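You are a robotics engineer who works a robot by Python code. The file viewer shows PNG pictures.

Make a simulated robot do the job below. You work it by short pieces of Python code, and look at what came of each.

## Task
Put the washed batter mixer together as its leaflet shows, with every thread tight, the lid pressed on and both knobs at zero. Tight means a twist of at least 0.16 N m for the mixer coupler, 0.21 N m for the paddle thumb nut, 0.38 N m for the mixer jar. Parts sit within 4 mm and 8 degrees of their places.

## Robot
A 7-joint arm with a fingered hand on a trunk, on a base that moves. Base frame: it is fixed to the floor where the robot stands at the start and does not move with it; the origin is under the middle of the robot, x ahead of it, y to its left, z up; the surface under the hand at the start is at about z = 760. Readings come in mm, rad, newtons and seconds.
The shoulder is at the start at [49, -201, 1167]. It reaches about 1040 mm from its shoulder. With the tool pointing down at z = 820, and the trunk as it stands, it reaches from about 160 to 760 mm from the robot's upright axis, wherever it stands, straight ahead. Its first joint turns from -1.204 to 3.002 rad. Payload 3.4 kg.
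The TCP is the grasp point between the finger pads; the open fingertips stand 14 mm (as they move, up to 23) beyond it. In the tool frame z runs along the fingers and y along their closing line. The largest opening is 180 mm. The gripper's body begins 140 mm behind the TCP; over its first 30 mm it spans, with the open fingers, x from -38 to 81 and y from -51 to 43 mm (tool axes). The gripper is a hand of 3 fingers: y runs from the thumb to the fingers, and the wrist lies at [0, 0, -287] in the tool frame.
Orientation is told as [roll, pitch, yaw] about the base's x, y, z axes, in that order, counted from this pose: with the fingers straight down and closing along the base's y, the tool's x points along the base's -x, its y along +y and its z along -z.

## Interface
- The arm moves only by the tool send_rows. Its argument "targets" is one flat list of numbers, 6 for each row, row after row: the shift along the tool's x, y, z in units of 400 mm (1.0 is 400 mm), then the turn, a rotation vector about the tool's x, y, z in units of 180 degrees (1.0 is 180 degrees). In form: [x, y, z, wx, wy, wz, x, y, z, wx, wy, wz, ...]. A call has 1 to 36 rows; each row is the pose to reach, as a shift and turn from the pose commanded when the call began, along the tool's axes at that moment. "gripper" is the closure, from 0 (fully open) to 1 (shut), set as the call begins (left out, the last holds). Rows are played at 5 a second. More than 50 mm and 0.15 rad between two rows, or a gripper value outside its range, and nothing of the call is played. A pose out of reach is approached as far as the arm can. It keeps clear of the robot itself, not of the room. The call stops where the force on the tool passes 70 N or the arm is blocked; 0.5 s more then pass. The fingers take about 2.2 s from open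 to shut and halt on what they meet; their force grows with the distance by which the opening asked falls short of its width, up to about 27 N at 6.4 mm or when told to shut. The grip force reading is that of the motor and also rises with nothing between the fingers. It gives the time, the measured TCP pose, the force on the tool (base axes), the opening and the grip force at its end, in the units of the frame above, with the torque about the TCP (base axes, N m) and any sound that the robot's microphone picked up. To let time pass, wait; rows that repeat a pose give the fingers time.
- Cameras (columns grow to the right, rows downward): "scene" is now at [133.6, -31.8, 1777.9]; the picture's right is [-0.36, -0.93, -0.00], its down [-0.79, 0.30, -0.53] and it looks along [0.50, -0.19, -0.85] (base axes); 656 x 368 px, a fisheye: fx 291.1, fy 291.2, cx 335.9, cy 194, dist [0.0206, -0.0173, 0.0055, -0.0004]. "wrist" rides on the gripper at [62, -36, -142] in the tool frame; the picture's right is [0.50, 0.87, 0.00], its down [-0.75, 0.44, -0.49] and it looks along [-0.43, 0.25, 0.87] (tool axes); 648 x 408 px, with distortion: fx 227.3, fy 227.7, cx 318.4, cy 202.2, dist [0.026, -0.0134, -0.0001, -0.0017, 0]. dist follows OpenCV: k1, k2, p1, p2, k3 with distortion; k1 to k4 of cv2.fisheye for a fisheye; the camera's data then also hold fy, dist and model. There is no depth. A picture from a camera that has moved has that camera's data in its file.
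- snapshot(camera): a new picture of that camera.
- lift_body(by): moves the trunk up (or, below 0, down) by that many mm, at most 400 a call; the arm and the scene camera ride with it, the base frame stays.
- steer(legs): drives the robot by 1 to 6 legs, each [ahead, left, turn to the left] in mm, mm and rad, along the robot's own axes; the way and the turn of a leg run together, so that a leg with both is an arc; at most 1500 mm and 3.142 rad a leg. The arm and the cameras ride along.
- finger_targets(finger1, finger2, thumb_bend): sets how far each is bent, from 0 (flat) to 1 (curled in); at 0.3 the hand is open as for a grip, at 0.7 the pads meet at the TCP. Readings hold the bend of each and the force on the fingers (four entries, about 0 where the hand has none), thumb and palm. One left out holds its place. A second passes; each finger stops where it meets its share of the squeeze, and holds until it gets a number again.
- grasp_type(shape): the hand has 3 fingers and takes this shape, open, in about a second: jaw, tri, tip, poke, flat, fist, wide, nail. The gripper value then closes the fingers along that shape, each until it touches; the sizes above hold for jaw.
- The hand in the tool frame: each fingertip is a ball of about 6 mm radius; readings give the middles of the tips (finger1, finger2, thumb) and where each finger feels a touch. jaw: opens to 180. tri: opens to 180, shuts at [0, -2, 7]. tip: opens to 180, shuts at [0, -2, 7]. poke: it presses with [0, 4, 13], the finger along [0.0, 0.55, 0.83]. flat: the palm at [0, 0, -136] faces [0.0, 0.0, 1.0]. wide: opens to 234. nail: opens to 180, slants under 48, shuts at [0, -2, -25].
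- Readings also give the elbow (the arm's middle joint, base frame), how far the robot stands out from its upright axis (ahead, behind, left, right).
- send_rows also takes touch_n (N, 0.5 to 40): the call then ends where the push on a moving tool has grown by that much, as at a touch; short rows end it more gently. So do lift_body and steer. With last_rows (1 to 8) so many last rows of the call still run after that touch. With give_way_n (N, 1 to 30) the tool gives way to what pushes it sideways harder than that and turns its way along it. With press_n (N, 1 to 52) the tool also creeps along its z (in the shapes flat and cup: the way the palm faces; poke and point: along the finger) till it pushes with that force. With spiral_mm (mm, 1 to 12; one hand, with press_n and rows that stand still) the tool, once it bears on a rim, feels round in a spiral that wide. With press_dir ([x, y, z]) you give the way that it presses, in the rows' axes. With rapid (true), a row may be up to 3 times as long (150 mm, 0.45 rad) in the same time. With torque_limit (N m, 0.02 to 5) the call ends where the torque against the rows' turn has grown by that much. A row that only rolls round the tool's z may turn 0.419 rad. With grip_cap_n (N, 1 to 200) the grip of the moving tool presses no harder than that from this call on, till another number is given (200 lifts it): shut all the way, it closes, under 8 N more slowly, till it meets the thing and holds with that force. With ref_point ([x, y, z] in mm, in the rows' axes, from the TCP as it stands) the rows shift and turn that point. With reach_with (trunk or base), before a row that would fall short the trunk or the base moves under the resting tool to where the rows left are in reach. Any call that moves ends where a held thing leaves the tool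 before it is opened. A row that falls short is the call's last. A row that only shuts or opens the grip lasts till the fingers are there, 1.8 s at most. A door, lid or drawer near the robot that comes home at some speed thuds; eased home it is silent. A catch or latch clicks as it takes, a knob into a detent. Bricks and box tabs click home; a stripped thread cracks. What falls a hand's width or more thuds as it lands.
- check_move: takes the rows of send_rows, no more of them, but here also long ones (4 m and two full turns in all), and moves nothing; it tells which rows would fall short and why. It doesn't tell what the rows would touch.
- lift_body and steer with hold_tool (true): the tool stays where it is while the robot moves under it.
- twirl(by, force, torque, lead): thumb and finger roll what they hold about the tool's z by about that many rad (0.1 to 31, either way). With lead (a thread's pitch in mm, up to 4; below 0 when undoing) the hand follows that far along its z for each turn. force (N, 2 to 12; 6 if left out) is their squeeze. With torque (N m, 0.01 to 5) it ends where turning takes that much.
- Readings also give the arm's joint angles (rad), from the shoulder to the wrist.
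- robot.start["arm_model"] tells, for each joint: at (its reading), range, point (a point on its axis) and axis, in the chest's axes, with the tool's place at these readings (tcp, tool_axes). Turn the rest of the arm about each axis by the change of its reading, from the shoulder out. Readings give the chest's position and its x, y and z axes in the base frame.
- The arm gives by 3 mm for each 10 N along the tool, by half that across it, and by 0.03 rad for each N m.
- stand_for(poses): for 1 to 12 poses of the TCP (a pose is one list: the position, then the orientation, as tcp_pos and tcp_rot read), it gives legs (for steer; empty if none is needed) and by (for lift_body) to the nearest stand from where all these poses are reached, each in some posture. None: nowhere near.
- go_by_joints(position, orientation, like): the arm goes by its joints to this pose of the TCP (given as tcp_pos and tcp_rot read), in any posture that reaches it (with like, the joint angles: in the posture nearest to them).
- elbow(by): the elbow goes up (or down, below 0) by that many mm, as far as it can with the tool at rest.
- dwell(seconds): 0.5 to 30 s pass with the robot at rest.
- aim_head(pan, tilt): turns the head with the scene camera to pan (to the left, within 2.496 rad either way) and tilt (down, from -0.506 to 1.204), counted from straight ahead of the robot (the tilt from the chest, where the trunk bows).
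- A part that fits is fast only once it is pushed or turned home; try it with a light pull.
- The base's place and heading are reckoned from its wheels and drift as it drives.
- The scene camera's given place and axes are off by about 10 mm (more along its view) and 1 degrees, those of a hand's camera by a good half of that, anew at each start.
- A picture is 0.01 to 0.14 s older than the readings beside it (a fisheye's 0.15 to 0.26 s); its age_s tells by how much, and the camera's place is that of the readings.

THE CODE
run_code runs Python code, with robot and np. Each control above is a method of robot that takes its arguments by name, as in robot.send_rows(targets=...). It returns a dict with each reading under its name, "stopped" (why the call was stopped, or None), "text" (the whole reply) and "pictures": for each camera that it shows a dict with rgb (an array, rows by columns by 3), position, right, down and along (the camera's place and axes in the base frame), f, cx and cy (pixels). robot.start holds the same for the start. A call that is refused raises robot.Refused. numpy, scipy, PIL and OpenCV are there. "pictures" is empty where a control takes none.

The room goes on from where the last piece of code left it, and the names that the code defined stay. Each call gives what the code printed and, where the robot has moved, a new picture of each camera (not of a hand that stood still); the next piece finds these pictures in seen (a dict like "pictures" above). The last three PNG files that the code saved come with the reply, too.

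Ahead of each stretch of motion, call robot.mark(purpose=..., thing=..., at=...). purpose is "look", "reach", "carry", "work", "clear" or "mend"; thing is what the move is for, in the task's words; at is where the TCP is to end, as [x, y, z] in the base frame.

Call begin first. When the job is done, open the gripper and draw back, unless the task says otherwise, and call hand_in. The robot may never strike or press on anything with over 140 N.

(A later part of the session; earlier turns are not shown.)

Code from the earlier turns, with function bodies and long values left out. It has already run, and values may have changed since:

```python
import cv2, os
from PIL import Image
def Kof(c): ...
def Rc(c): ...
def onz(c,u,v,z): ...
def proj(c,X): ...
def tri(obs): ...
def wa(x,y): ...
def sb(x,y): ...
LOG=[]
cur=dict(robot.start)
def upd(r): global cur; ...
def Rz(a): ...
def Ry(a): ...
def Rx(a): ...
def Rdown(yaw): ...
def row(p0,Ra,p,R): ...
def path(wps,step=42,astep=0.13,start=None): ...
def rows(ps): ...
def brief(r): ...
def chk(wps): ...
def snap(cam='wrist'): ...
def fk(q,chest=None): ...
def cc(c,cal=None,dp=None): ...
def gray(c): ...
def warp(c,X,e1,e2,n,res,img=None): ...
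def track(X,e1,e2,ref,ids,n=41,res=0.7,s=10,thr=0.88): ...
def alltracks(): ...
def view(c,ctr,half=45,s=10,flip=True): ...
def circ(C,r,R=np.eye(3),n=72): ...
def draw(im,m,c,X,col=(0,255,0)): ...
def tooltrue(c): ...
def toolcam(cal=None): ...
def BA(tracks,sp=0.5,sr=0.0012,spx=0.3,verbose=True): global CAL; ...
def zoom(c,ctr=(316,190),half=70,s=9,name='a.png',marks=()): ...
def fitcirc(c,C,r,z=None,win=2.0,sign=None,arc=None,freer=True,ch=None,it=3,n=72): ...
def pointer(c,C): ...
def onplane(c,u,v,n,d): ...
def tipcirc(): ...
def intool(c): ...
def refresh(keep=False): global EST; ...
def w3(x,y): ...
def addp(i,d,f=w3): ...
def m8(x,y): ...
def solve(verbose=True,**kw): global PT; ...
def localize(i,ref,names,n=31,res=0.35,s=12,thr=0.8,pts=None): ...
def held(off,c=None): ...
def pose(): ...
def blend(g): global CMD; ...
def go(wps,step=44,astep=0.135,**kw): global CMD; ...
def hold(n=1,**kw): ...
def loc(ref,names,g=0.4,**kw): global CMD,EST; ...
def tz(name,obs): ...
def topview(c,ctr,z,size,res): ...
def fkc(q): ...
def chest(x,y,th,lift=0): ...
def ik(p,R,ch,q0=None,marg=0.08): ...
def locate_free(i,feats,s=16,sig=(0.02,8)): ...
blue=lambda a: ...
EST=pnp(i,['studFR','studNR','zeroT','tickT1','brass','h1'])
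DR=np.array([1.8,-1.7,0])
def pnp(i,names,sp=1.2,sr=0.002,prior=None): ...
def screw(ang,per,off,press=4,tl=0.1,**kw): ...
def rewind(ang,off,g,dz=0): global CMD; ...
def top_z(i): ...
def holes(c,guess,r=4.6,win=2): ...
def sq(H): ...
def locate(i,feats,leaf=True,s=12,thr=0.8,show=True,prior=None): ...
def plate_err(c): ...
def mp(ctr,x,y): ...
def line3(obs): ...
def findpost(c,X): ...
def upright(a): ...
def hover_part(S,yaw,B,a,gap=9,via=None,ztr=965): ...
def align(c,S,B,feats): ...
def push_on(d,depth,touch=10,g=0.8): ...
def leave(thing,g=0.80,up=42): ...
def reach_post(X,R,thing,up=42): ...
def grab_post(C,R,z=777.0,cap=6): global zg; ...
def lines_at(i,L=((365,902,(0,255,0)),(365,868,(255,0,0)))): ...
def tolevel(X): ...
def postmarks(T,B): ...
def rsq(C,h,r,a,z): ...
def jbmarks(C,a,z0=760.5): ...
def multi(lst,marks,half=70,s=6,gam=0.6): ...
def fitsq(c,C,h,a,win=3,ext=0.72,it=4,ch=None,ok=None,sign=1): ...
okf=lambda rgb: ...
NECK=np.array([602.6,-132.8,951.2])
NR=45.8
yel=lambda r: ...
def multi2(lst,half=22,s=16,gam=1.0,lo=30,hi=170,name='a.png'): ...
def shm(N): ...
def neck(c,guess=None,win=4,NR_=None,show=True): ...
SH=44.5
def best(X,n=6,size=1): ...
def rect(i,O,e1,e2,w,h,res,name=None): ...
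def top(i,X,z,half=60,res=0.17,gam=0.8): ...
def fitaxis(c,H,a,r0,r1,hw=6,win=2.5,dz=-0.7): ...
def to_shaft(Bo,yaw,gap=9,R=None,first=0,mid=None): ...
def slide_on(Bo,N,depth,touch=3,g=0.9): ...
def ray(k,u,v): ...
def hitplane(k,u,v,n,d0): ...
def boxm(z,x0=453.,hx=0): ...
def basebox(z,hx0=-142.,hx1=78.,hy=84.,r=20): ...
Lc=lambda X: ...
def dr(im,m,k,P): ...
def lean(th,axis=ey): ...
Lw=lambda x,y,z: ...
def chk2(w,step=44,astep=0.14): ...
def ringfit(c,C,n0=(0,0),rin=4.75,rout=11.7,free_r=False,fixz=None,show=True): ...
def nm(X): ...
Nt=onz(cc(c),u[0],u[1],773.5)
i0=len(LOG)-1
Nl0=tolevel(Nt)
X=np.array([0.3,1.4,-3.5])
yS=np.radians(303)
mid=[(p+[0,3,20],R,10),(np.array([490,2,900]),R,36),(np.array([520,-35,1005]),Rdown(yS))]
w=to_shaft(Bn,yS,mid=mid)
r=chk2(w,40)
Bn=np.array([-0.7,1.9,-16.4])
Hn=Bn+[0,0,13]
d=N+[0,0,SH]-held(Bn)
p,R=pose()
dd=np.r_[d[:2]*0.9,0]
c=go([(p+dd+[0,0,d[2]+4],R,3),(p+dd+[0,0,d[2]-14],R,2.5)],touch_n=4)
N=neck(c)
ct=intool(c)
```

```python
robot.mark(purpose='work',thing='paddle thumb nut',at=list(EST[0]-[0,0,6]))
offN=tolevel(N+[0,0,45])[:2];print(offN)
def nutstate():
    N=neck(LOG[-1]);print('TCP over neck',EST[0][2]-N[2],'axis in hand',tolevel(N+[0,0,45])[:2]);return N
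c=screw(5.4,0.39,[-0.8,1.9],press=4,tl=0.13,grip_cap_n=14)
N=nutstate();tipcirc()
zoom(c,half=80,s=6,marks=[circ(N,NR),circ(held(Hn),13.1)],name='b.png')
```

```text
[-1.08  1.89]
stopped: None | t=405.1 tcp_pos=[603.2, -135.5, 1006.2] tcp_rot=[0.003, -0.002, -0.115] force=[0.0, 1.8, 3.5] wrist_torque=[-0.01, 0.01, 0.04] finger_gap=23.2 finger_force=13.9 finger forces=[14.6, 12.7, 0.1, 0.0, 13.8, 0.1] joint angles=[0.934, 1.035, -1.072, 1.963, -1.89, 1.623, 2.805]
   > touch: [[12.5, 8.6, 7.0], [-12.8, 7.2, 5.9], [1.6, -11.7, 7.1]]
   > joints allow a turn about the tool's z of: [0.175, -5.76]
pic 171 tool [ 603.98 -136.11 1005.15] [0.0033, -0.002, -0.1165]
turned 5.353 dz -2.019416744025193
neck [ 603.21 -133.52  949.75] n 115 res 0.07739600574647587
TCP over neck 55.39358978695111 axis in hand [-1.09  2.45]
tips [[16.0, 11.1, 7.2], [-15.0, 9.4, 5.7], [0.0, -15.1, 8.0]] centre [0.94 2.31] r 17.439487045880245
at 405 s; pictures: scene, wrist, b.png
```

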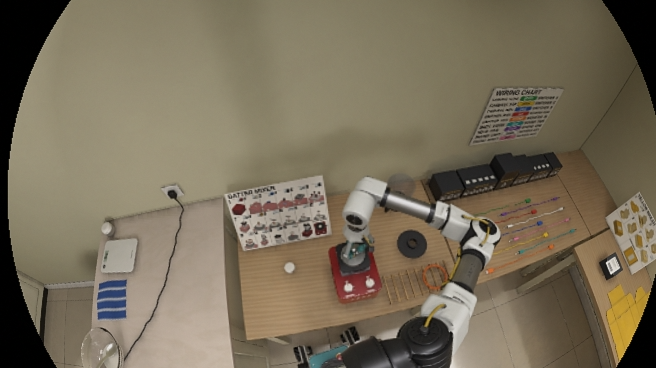

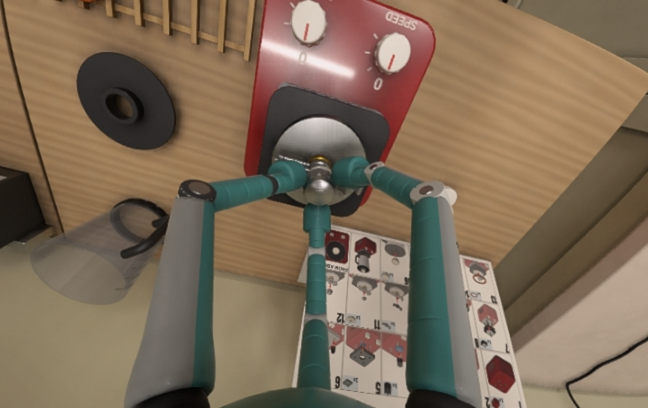

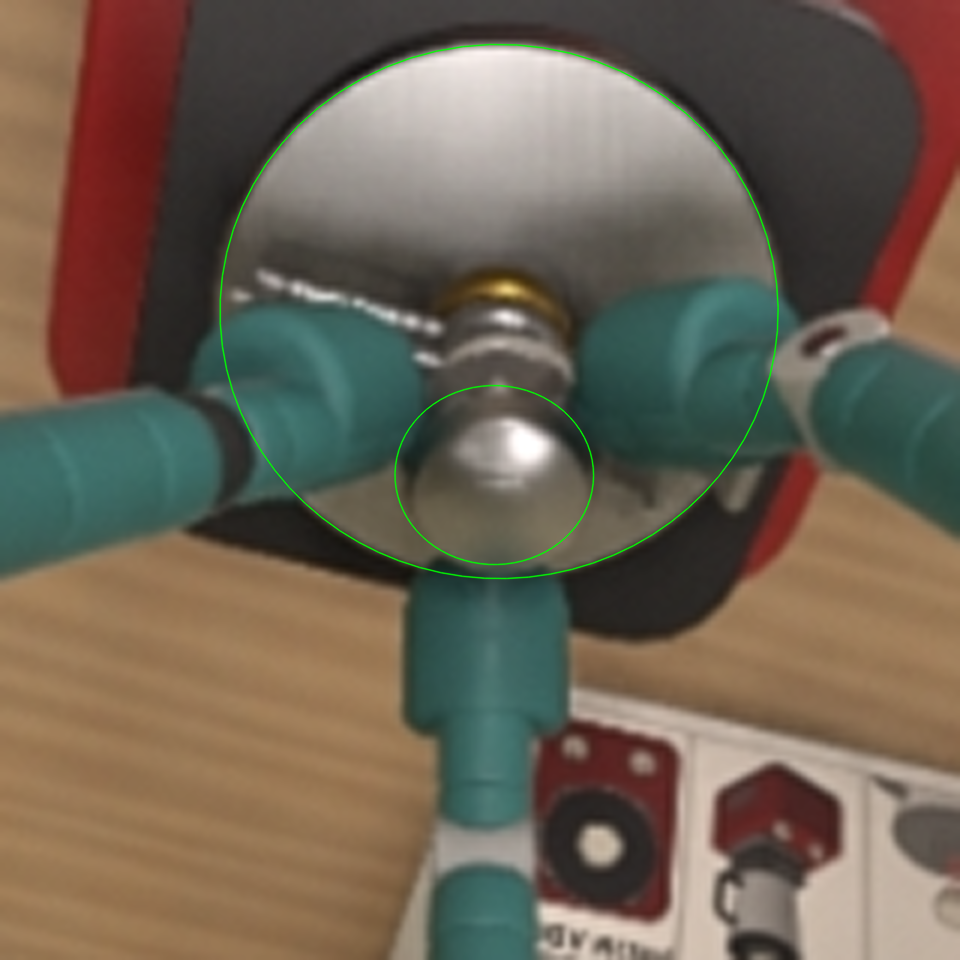

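```python
def stroke(N,ang=5.35,tl=0.13,cap=14,dz=0.5,per=0.39):
    off=tolevel(N+[0,0,45])[:2]
    c=rewind(ang,off,0.825,dz);N=nutstate()
    c=hold(2,gripper=1,grip_cap_n=cap);tipcirc();N=nutstate()
    off=tolevel(N+[0,0,45])[:2];a=min(5.45,2.85-cur['joint angles'][6])
    c=screw(a,per,off,press=3,tl=tl);N=nutstate();return N
N=stroke(N)
zoom(LOG[-1],half=80,s=6,marks=[circ(N,NR)],name='b.png')
```

```text
stopped: None | t=407.3 tcp_pos=[603.6, -135.3, 1005.9] tcp_rot=[0.005, 0.0, -0.115] force=[-0.6, 0.2, 0.4] wrist_torque=[0.02, -0.01, -0.01] finger_gap=31.9 finger_force=0.1 finger forces=[0.1, 0.0, 0.0, 0.0, 0.0, 0.0] joint angles=[0.934, 1.033, -1.073, 1.962, -1.888, 1.623, 2.805]
   > mean force: [-0.22, 0.19, 0.76]
   > joints allow a turn about the tool's z of: [0.175, -5.76]
pic 172 tool [ 604.1  -135.99 1006.07] [0.0054, -0.0012, -0.1163]
stopped: None | t=410.9 tcp_pos=[602.9, -133.4, 1004.6] tcp_rot=[0.006, 0.006, -1.046] force=[0.3, -0.3, 0.0] wrist_torque=[-0.01, 0.02, -0.03] finger_gap=32.1 finger_force=0.1 finger forces=[0.0, 0.1, 0.0, 0.0, 0.0, 0.1] joint angles=[1.213, 1.068, -1.417, 1.96, -1.794, 1.482, -2.503]
   > joints allow a turn about the tool's z of: [5.585, -0.524]
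pic 173 tool [ 603.27 -133.56 1006.23] [0.005, 0.0057, -1.0427]
neck [ 603.37 -133.57  951.48] n 116 res 0.07750830306720422
TCP over neck 54.75248705106901 axis in hand [0.11 0.04]
stopped: None | t=412.8 tcp_pos=[603.2, -135.1, 1004.1] tcp_rot=[0.004, 0.005, -1.046] force=[0.2, -0.1, 0.4] wrist_torque=[0.0, 0.01, 0.04] finger_gap=25.1 finger_force=14.2 finger forces=[11.9, 12.4, 0.1, 0.0, 13.0, 0.0] joint angles=[1.211, 1.072, -1.417, 1.963, -1.796, 1.482, -2.501]
   > mean force: [-0.88, 0.14, 0.42]
   > touch: [[10.9, 7.2, 6.5], [-12.6, 7.1, 5.9], [-0.1, -14.2, 6.5]]
   > joints allow a turn about the tool's z of: [5.585, -0.524]
pic 174 tool [ 602.81 -134.1  1005.89] [0.0044, 0.0059, -1.0447]
tips [[15.1, 9.3, 6.9], [-14.5, 8.4, 5.8], [0.3, -16.8, 6.4]] centre [0.56 0.3 ] r 17.10070965596881
neck [ 603.54 -134.22  951.5 ] n 112 res 0.07561236699136265
TCP over neck 54.38997881803209 axis in hand [0.53 0.53]
stopped: None | t=416.4 tcp_pos=[601.0, -134.2, 1002.3] tcp_rot=[0.008, -0.001, -0.108] force=[-1.7, 0.4, 1.8] wrist_torque=[-0.01, 0.02, 0.03] finger_gap=25.5 finger_force=14.2 finger forces=[13.0, 12.5, 0.0, 0.1, 14.9, 0.0] joint angles=[0.857, 1.009, -0.972, 1.965, -1.918, 1.669, 2.782]
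   > touch: [[10.4, 7.7, 6.5], [-13.8, 6.4, 6.9], [-0.4, -13.9, 6.0]]
   > joints allow a turn about the tool's z of: [0.175, -5.76]
pic 175 tool [ 603.29 -134.87 1002.65] [0.0074, -0.0012, -0.1082]
turned 5.2829999999999995 dz -2.5238171940295615
neck [ 603.91 -134.68  950.12] n 116 res 0.07529339014208017
TCP over neck 52.530471953399 axis in hand [0.59 0.2 ]
at 416 s; pictures: scene, wrist, b.png
```

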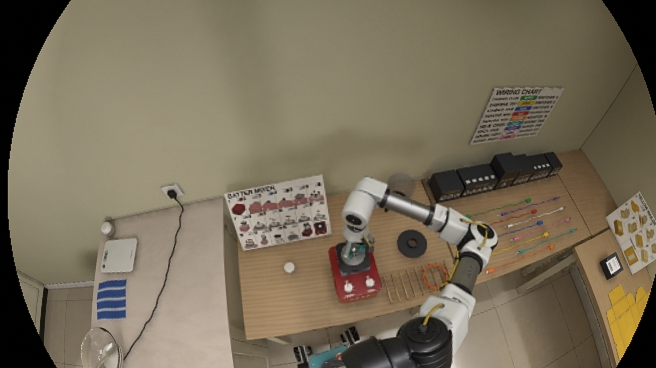

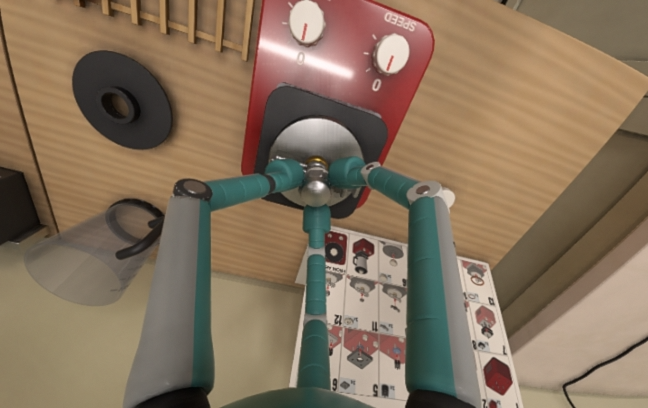

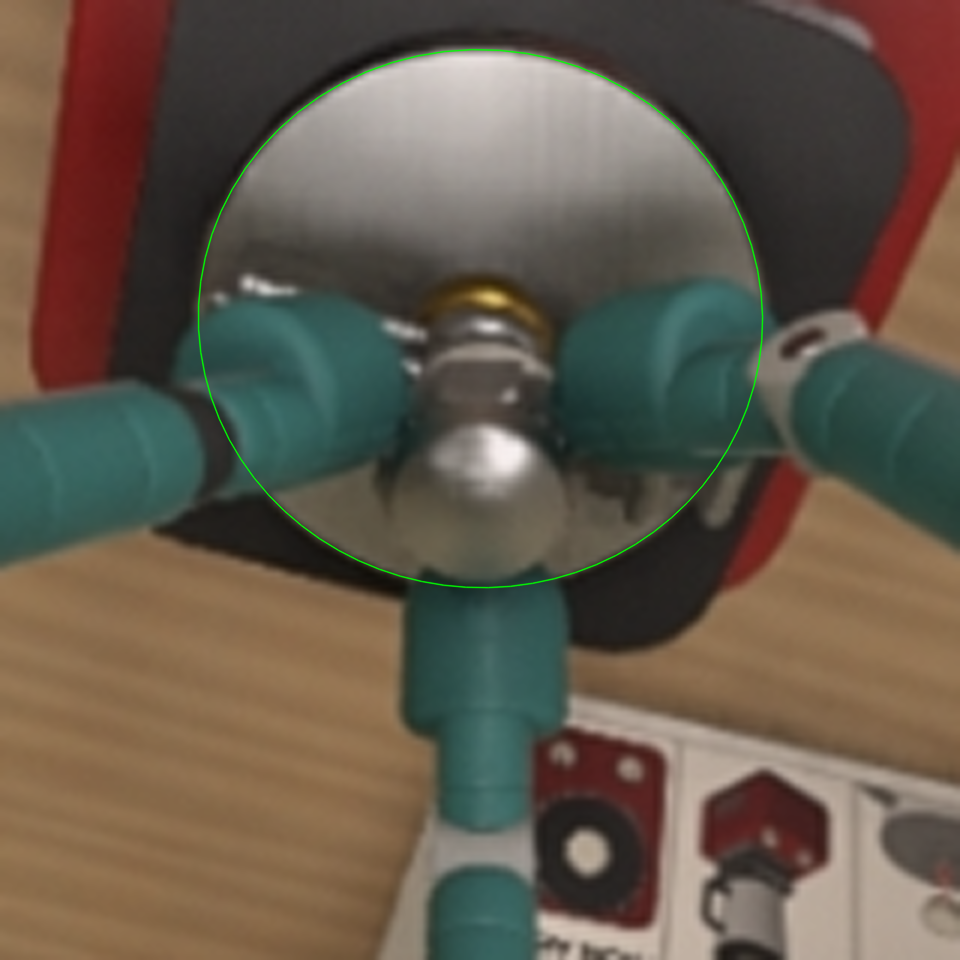

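```python
N=stroke(N,dz=2.6)
zoom(LOG[-1],half=80,s=6,marks=[circ(N,NR)],name='b.png')
```

```text
stopped: None | t=417.1 tcp_pos=[603.6, -133.9, 1001.9] tcp_rot=[0.008, 0.001, -0.108] force=[0.2, -0.4, 0.7] wrist_torque=[-0.01, 0.01, -0.04] finger_gap=30.0 finger_force=0.1 finger forces=[0.2, 0.0, 0.0, 0.0, 0.3, 0.1] joint angles=[0.855, 1.009, -0.974, 1.963, -1.918, 1.667, 2.78]
   > mean force: [-1.46, -0.27, 1.49]
   > joints allow a turn about the tool's z of: [0.175, -5.76]
pic 176 tool [ 604.73 -133.16 1003.17] [0.0083, -0.001, -0.1068]
stopped: None | t=420.8 tcp_pos=[603.1, -134.4, 1003.4] tcp_rot=[0.002, 0.004, -1.042] force=[-0.4, -1.0, -0.1] wrist_torque=[-0.02, -0.01, 0.0] finger_gap=32.6 finger_force=0.1 finger forces=[0.1, 0.0, 0.0, 0.0, 0.0, 0.1] joint angles=[1.129, 1.059, -1.325, 1.955, -1.824, 1.517, -2.517]
   > joints allow a turn about the tool's z of: [5.585, -0.349]
pic 177 tool [ 603.52 -134.42 1004.46] [0.0004, 0.0009, -1.0435]
neck [ 603.4  -134.53  950.85] n 112 res 0.07203051169106661
TCP over neck 53.60776588128272 axis in hand [ 0.04 -0.15]
stopped: None | t=421.8 tcp_pos=[603.2, -135.0, 1003.9] tcp_rot=[0.0, 0.003, -1.045] force=[0.0, -0.7, 0.0] wrist_torque=[0.03, -0.04, -0.01] finger_gap=27.1 finger_force=14.4 finger forces=[12.0, 11.6, 0.0, 0.0, 13.0, 0.0] joint angles=[1.127, 1.059, -1.325, 1.953, -1.826, 1.515, -2.513]
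   > mean force: [-0.25, -0.21, 0.08]
   > touch: [[12.0, 7.5, 7.1], [-10.9, 7.1, 6.1], [-0.6, -14.5, 6.3]]
   > joints allow a turn about the tool's z of: [5.585, -0.349]
pic 178 tool [ 603.62 -134.5  1003.02] [0.0, 0.0029, -1.0466]
tips [[14.9, 9.3, 7.0], [-14.5, 8.3, 5.9], [-0.4, -16.2, 5.6]] centre [0.48 0.61] r 16.835851041319348
neck [ 603.74 -134.13  950.19] n 111 res 0.0737701149545648
TCP over neck 52.829652258095734 axis in hand [-0.24  0.29]
stopped: None | t=425.4 tcp_pos=[603.9, -134.4, 1001.2] tcp_rot=[0.007, -0.005, -0.126] force=[-0.6, 0.6, 2.5] wrist_torque=[-0.01, 0.06, 0.03] finger_gap=26.5 finger_force=13.6 finger forces=[13.5, 11.3, 0.0, 0.1, 13.5, 0.0] joint angles=[0.752, 0.974, -0.846, 1.963, -1.97, 1.723, 2.77]
   > touch: [[13.0, 7.0, 6.7], [-10.1, 6.3, 5.8], [-0.3, -14.4, 6.1]]
   > joints allow a turn about the tool's z of: [0.349, -5.76]
pic 179 tool [ 604.   -134.18 1001.57] [0.0079, -0.003, -0.127]
turned 5.2829999999999995 dz -2.0742077297456945
neck [ 603.48 -133.7   950.19] n 115 res 0.0741393342673644
TCP over neck 51.38049405358129 axis in hand [-0.59  0.37]
at 425 s; pictures: scene, wrist, b.png
```

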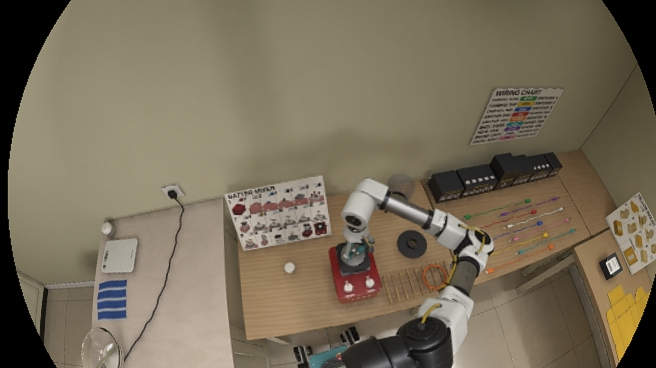

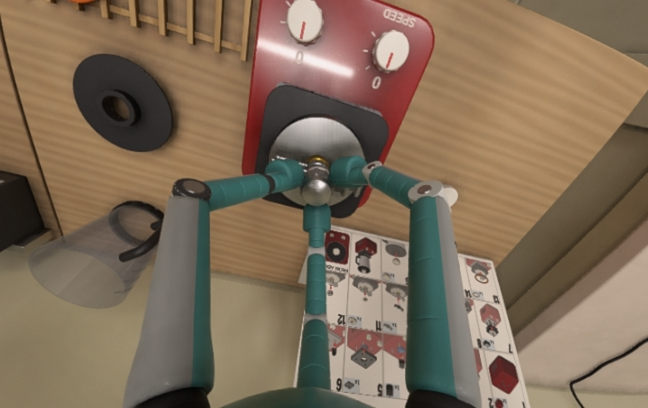

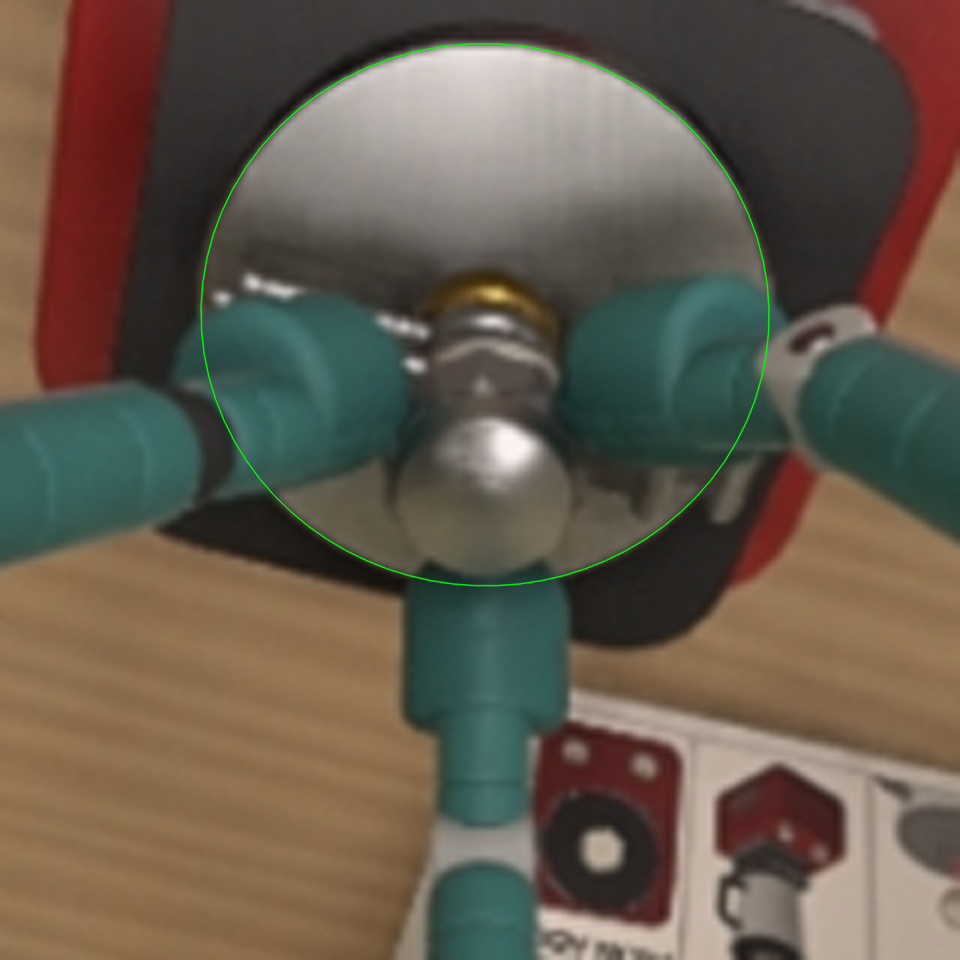

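```python
N=stroke(N,dz=2.4,per=0.33,tl=0.11);print(cur['elbow'])
zoom(LOG[-1],half=80,s=6,marks=[circ(N,NR)],name='b.png')
```

```text
stopped: None | t=426.2 tcp_pos=[604.6, -134.6, 1001.5] tcp_rot=[0.007, -0.005, -0.126] force=[-0.8, 0.0, 0.3] wrist_torque=[0.02, 0.02, 0.03] finger_gap=30.2 finger_force=0.1 finger forces=[0.6, 0.2, 0.1, 0.0, 0.0, 0.0] joint angles=[0.75, 0.974, -0.848, 1.963, -1.972, 1.721, 2.768]
   > mean force: [-0.22, 0.39, 2.49]
   > touch: [[12.5, 6.6, 7.0], -, -]
   > joints allow a turn about the tool's z of: [0.349, -5.76]
pic 180 tool [ 604.02 -132.88  999.75] [0.0064, -0.0019, -0.1272]
stopped: None | t=429.8 tcp_pos=[603.0, -135.2, 1001.6] tcp_rot=[0.004, 0.004, -1.059] force=[0.2, 0.1, -0.7] wrist_torque=[-0.02, -0.04, 0.02] finger_gap=32.3 finger_force=0.1 finger forces=[0.0, 0.4, 0.1, 0.0, 0.9, 0.0] joint angles=[1.086, 1.058, -1.272, 1.958, -1.84, 1.536, -2.506]
   > touch: [-, -, [-0.2, -13.0, 5.9]]
   > joints allow a turn about the tool's z of: [5.585, -0.524]
pic 181 tool [ 602.83 -134.37 1002.35] [0.0038, 0.0031, -1.059]
neck [ 602.58 -133.77  950.42] n 111 res 0.07348884476536292
TCP over neck 51.92434360384618 axis in hand [-0.63  0.05]
stopped: None | t=430.8 tcp_pos=[602.6, -134.6, 1001.1] tcp_rot=[0.002, 0.004, -1.059] force=[0.6, 1.0, -0.1] wrist_torque=[0.02, 0.03, -0.01] finger_gap=29.2 finger_force=13.8 finger forces=[12.0, 11.6, 0.0, 0.0, 10.5, 0.0] joint angles=[1.086, 1.056, -1.272, 1.96, -1.841, 1.538, -2.503]
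   > mean force: [0.49, 0.31, 0.18]
   > touch: [[11.5, 5.8, 6.0], [-11.6, 5.7, 6.1], [-1.0, -15.2, 5.1]]
   > joints allow a turn about the tool's z of: [5.585, -0.524]
pic 182 tool [ 602.64 -132.99 1002.6 ] [0.004, 0.0024, -1.058]
tips [[14.8, 8.3, 5.9], [-15.2, 8.2, 6.6], [-0.1, -18.6, 4.9]] centre [-0.17 -0.99] r 17.61505510915036
neck [ 602.23 -133.42  951.39] n 111 res 0.07622594510123837
TCP over neck 51.20942714855914 axis in hand [ 0.19 -0.6 ]
stopped: None | t=434.8 tcp_pos=[601.9, -133.9, 999.8] tcp_rot=[0.002, -0.001, -0.13] force=[-0.3, 1.4, 2.7] wrist_torque=[0.01, 0.03, 0.0] finger_gap=28.4 finger_force=13.8 finger forces=[13.3, 13.9, 0.0, 0.1, 10.5, 0.1] joint angles=[0.707, 0.951, -0.784, 1.967, -1.993, 1.763, 2.763]
   > touch: [[11.3, 7.3, 6.2], [-11.6, 6.9, 6.2], [-0.6, -13.9, 5.4]]
   > joints allow a turn about the tool's z of: [0.349, -5.76]
pic 183 tool [ 602.62 -133.04 1000.37] [0.0009, -0.0006, -0.1304]
turned 5.266 dz -1.7647340536531146
neck [ 603.08 -133.38  950.89] n 117 res 0.0756745276296448
TCP over neck 49.478608921662726 axis in hand [ 0.49 -0.28]
[459.3, -458.6, 1234.1]
at 435 s; pictures: scene, wrist, b.png
```

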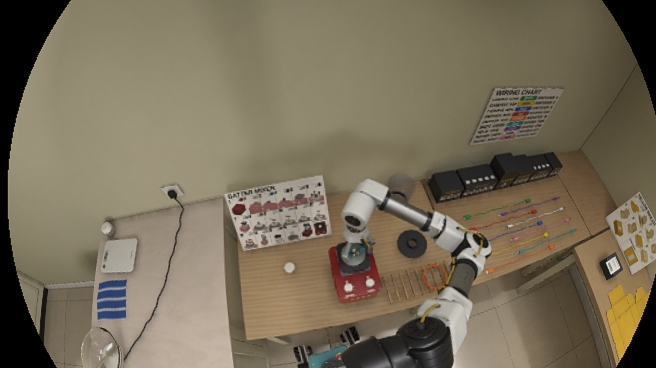

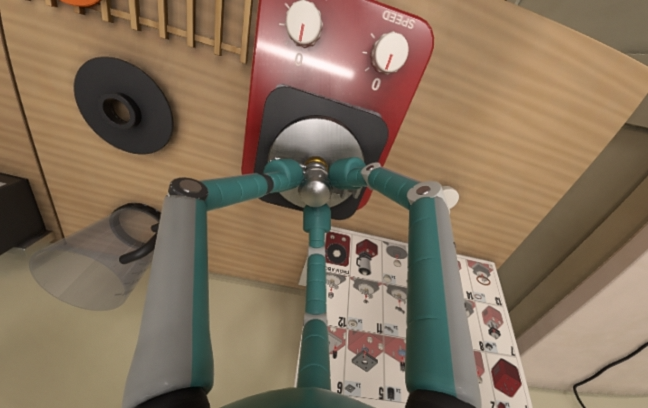

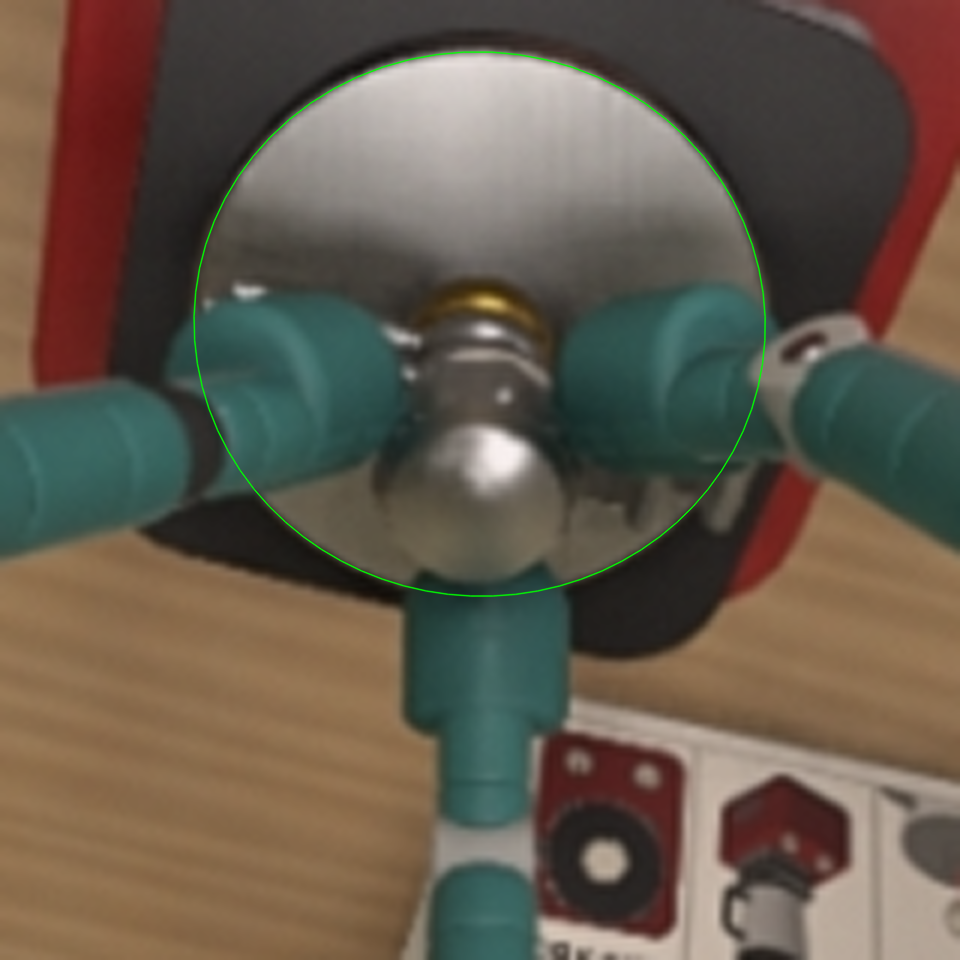

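```python
def sidev(i,r=0.,z0=10,z1=66,hw=18,res=0.08):
    c=LOG[i];N=neck(c,show=False);k=cc(c);v=k['position']-N;v[2]=0;v/=np.linalg.norm(v);t=np.array([-v[1],v[0],0])
    u,z=np.meshgrid(np.arange(-hw,hw,res),np.arange(z1,z0,-res));rr=np.sqrt(np.clip(r*r-u*u,0,None))
    P=N+u[...,None]*t+rr[...,None]*v+z[...,None]*np.array([0,0,1.]);uv=proj(k,P.reshape(-1,3)).reshape(*u.shape,2).astype(np.float32)
    im=np.ascontiguousarray(np.clip(cv2.remap(c['rgb'],uv[...,0],uv[...,1],cv2.INTER_CUBIC)*1.4,0,255).astype(np.uint8))
    for zz in range(int(z0)//5*5+5,int(z1),5):
        y=int((z1-zz)/res);cv2.line(im,(0,y),(30,y),(0,255,0),1);cv2.putText(im,str(zz),(32,y+4),0,0.5,(0,255,0),1)
    return im
Image.fromarray(np.hstack([sidev(i,12.5,hw=13,z0=15,z1=85) for i in (171,175,179,183)])).save('a.png')
Image.fromarray(np.hstack([sidev(i,12.5,hw=13,z0=15,z1=85) for i in (170,173,177,181)])).save('b.png')
```

```text
at 435 s; pictures: a.png, b.png
```

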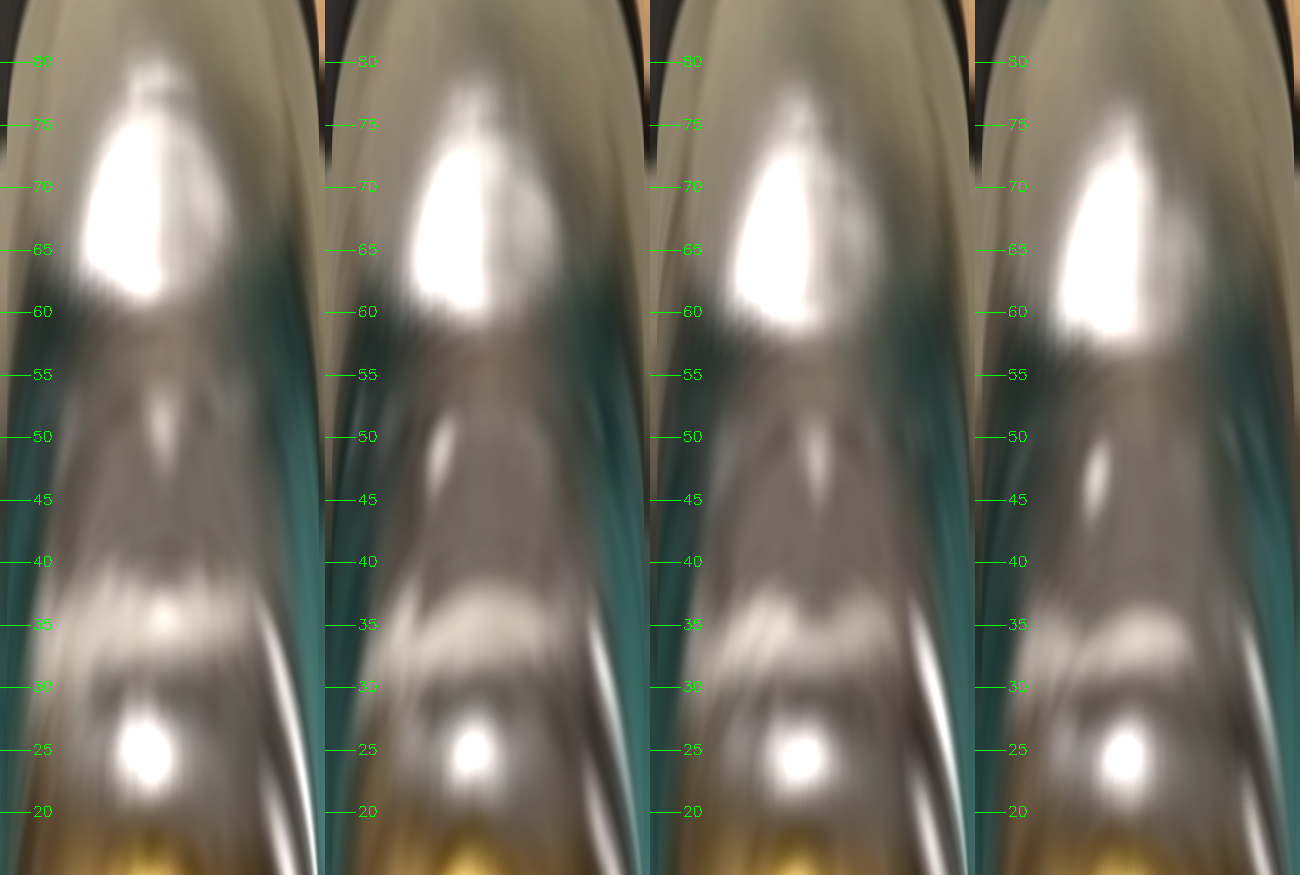

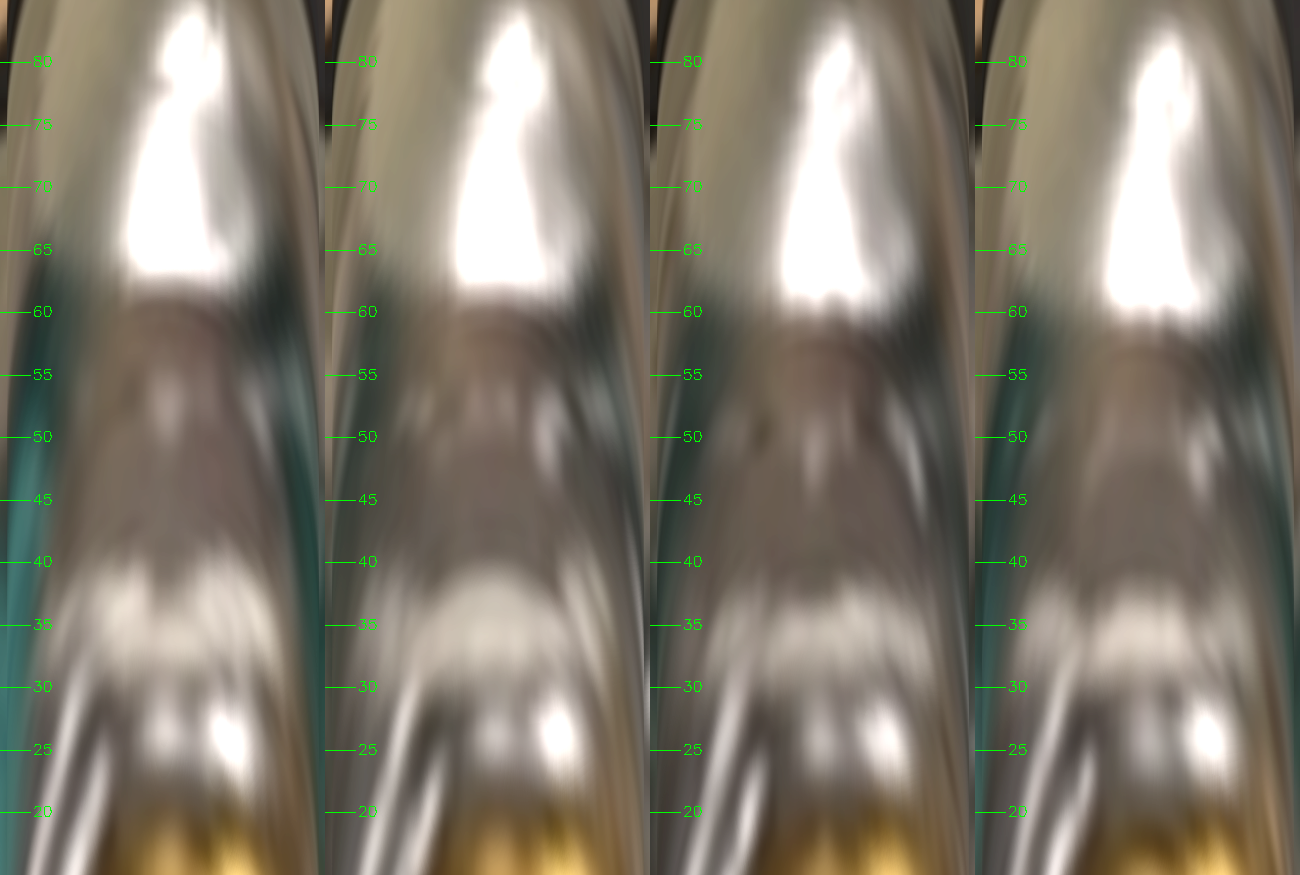

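```python
def stroke(N,ang=5.3,tl=0.13,cap=14,dz=0.5,per=0.39,g=0.79):
    off=tolevel(N+[0,0,45])[:2]
    c=rewind(ang,off,g,dz);N=nutstate()
    c=hold(2,gripper=1,grip_cap_n=cap);tipcirc();N=nutstate()
    off=tolevel(N+[0,0,45])[:2];a=min(5.45,2.85-cur['joint angles'][6])
    c=screw(a,per,off,press=2.5,tl=tl);N=nutstate();return N
N=stroke(N,dz=3.0,per=0.3,tl=0.11);print(cur['elbow'])
zoom(LOG[-1],half=80,s=6,marks=[circ(N,NR)],name='b.png')
```

```text
stopped: None | t=435.8 tcp_pos=[602.0, -135.1, 998.0] tcp_rot=[0.001, -0.001, -0.129] force=[0.4, 0.4, 0.1] wrist_torque=[0.01, 0.01, 0.04] finger_gap=36.1 finger_force=0.0 finger forces=[0.0, 0.0, 0.1, 0.0, 0.1, 0.0] joint angles=[0.705, 0.951, -0.785, 1.965, -1.997, 1.763, 2.758]
   > mean force: [-0.14, 1.2, 1.67]
   > joints allow a turn about the tool's z of: [0.349, -5.76]
pic 184 tool [ 602.9  -134.28  998.09] [0.001, -0.0008, -0.1281]
stopped: None | t=439.1 tcp_pos=[603.7, -133.5, 1002.9] tcp_rot=[0.002, 0.006, -1.111] force=[0.7, -0.5, -0.1] wrist_torque=[0.03, 0.02, 0.02] finger_gap=38.8 finger_force=0.1 finger forces=[0.1, 0.0, 0.0, 0.0, 0.0, 0.1] joint angles=[1.044, 1.051, -1.225, 1.953, -1.854, 1.552, -2.464]
   > joints allow a turn about the tool's z of: [5.585, -0.524]
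pic 185 tool [ 602.64 -133.73 1003.54] [0.0001, 0.0076, -1.1081]
neck [ 602.03 -134.23  951.34] n 121 res 0.07076866458716434
TCP over neck 52.19500896012153 axis in hand [ 0.23 -0.77]
stopped: None | t=440.5 tcp_pos=[603.5, -133.8, 1002.4] tcp_rot=[-0.001, 0.006, -1.113] force=[-1.2, -0.3, 0.4] wrist_torque=[0.03, 0.03, -0.06] finger_gap=24.9 finger_force=14.0 finger forces=[11.7, 12.4, 0.1, 0.0, 14.2, 0.0] joint angles=[1.044, 1.051, -1.225, 1.953, -1.854, 1.552, -2.461]
   > mean force: [-0.48, -0.19, 0.23]
   > touch: [[11.6, 8.1, 6.0], [-10.7, 6.7, 6.9], [0.8, -13.2, 6.8]]
   > joints allow a turn about the tool's z of: [5.585, -0.524]
pic 186 tool [ 602.9  -134.69 1003.6 ] [0.002, 0.006, -1.1129]
tips [[14.8, 9.6, 7.8], [-14.9, 9.5, 6.9], [-0.4, -16.6, 7.4]] centre [-0.02  0.69] r 17.292969610875232
neck [ 602.95 -134.56  952.23] n 111 res 0.0768298778275771
TCP over neck 51.36865678512504 axis in hand [-0.05  0.09]
stopped: stopped in row 11: the torque grew by the amount asked; the commanded pose is now the measured one | t=443.4 tcp_pos=[603.1, -134.9, 999.9] tcp_rot=[-0.004, -0.003, 2.21] force=[0.1, -1.1, 1.0] wrist_torque=[-0.03, 0.0, 0.15] finger_gap=25.7 finger_force=14.3 finger forces=[12.7, 14.4, 0.1, 0.1, 13.3, 0.0] joint angles=[0.846, 1.005, -0.976, 1.958, -1.93, 1.662, 0.461]
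   > touch: [[12.8, 4.4, 5.6], [-11.0, 8.6, 6.3], [0.2, -14.1, 6.1]]
   > joints allow a turn about the tool's z of: [2.618, -3.491]
   > stopped in row 11: the torque grew by the amount asked; the commanded pose is now the measured one
pic 187 tool [ 603.64 -133.61 1001.13] [-0.0057, -0.0021, 2.2105]
turned 2.9219999999999997 dz -2.4858713529275747
neck [ 603.13 -133.67  950.81] n 110 res 0.07883831097006733
TCP over neck 50.31660906177126 axis in hand [0.25 0.47]
[466.1, -463.1, 1266.4]
at 443 s; pictures: scene, wrist, b.png
```

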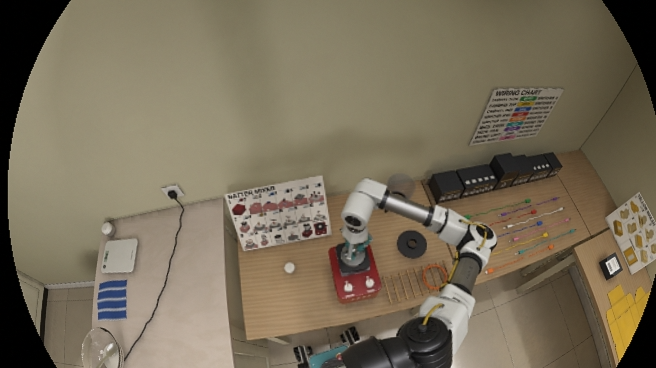

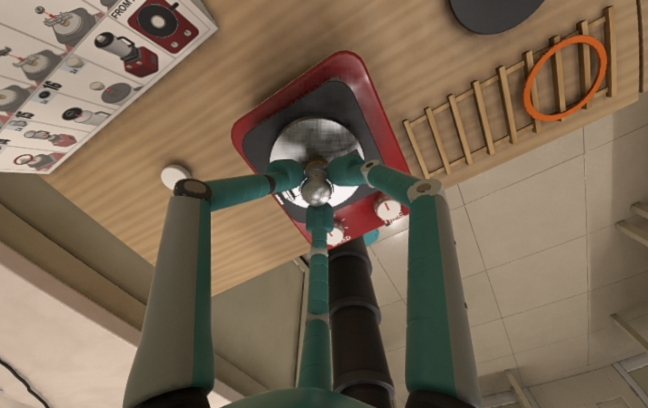

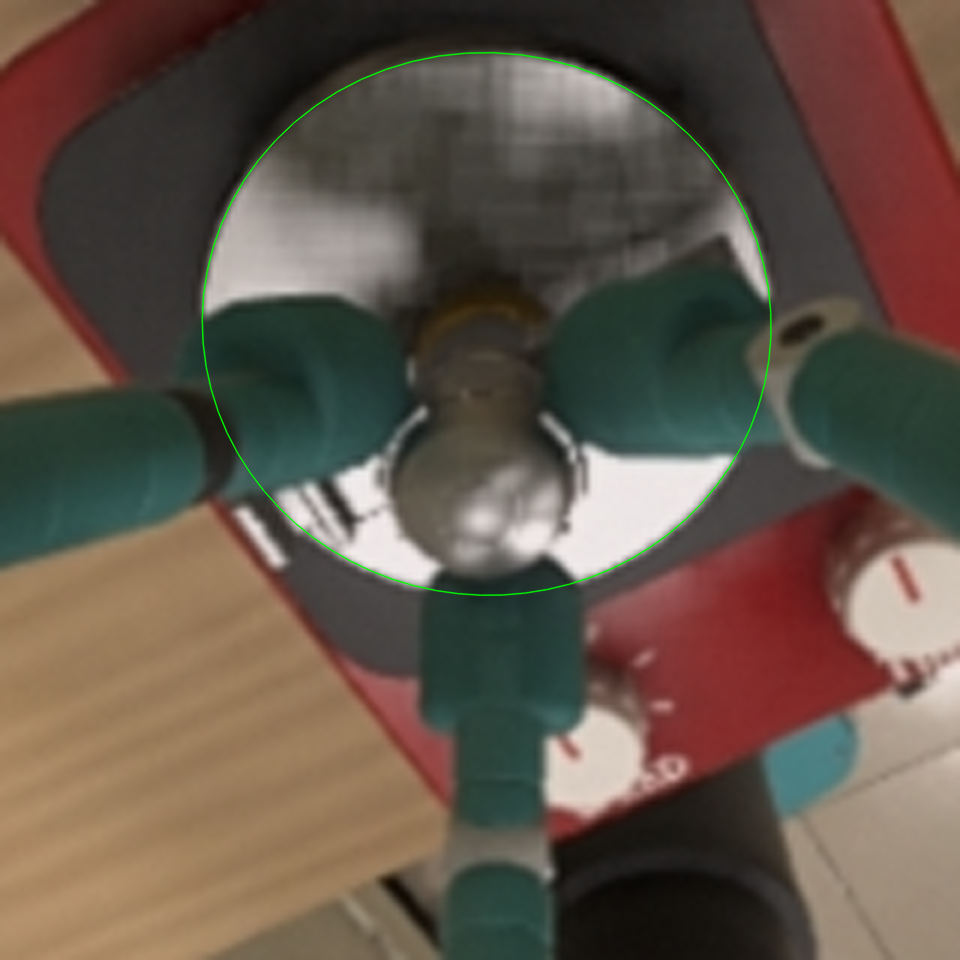

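```python
off=tolevel(N+[0,0,45])[:2]
c=screw(1.2,0.05,off,press=None,tl=0.14,grip_cap_n=25)
ts=[]
r=upd(robot.dwell(seconds=0.5));brief(r)
```

```text
stopped: stopped in row 17: the torque grew by the amount asked; the commanded pose is now the measured one | t=448.8 tcp_pos=[601.3, -134.6, 1000.8] tcp_rot=[0.002, -0.009, 1.411] force=[-3.4, -3.0, 0.5] wrist_torque=[0.02, 0.0, 0.26] finger_gap=25.4 finger_force=25.4 finger forces=[20.5, 26.7, 0.0, 0.0, 24.8, 0.1] joint angles=[0.782, 0.988, -0.894, 1.962, -1.953, 1.696, 1.244]
   > touch: [[10.7, 6.2, 5.4], [-13.1, 7.3, 5.8], [0.1, -14.2, 5.4]]
   > joints allow a turn about the tool's z of: [1.92, -4.189]
   > stopped in row 17: the torque grew by the amount asked; the commanded pose is now the measured one
pic 188 tool [ 602.08 -134.98 1001.19] [0.0023, -0.0081, 1.4096]
turned 0.7829999999999999 dz 0.47951537032543
stopped: None | t=449.3 tcp_pos=[601.3, -134.6, 1000.8] tcp_rot=[0.002, -0.009, 1.409] force=[-2.4, -1.5, 0.6] wrist_torque=[0.0, -0.03, 0.19] finger_gap=25.4 finger_force=24.7 finger forces=[20.4, 26.9, 0.0, 0.0, 24.7, 0.0] joint angles=[0.782, 0.988, -0.894, 1.962, -1.953, 1.696, 1.244]
   > mean force: [-2.07, -2.43, 0.68]
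   > touch: [[11.6, 6.9, 6.6], [-13.9, 7.6, 6.3], [0.6, -14.6, 5.5]]
at 449 s; pictures: scene, wrist
```

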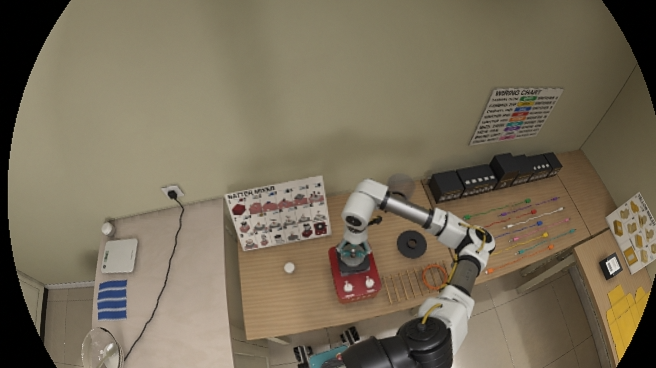

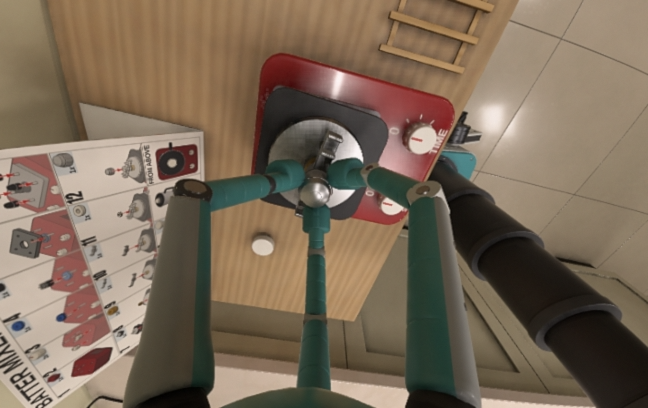

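```python
N=nutstate();off=tolevel(N+[0,0,45])[:2]
c=screw(0.42,0.04,off,press=None,tl=0.14)
r=upd(robot.dwell(seconds=0.5));brief(r)
N=nutstate();zoom(c,half=80,s=6,marks=[circ(N,NR)],name='b.png')
```

```text
neck [ 601.99 -133.51  951.18] n 116 res 0.07565951961534978
TCP over neck 50.01190155943914 axis in hand [1.39 0.31]
stopped: None | t=453.1 tcp_pos=[600.9, -135.0, 1001.2] tcp_rot=[0.004, -0.007, 0.997] force=[-1.9, -2.2, -0.2] wrist_torque=[-0.02, 0.0, 0.34] finger_gap=25.4 finger_force=24.9 finger forces=[19.6, 26.9, 0.0, 0.1, 25.0, 0.1] joint angles=[0.747, 0.976, -0.85, 1.967, -1.969, 1.717, 1.651]
   > touch: [[10.6, 7.1, 6.0], [-13.6, 6.8, 5.7], [-0.1, -13.7, 6.4]]
   > joints allow a turn about the tool's z of: [1.396, -4.712]
pic 189 tool [ 600.52 -134.59 1000.56] [0.0043, -0.0066, 0.9965]
turned 0.40700000000000003 dz -0.11151487675374483
stopped: None | t=453.6 tcp_pos=[600.9, -135.0, 1001.2] tcp_rot=[0.004, -0.007, 0.996] force=[-0.8, -0.6, 1.0] wrist_torque=[-0.01, -0.05, 0.27] finger_gap=25.4 finger_force=24.8 finger forces=[19.4, 26.7, 0.0, 0.0, 25.2, 0.1] joint angles=[0.747, 0.976, -0.85, 1.967, -1.969, 1.717, 1.653]
   > mean force: [-1.78, -1.03, 0.21]
   > touch: [[10.8, 5.9, 6.2], [-13.5, 6.9, 5.7], [-0.1, -14.0, 5.3]]
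neck [ 601.09 -133.64  950.35] n 120 res 0.0721427436070232
TCP over neck 50.218547614505724 axis in hand [1.07 0.01]
at 454 s; pictures: scene, wrist, b.png
```

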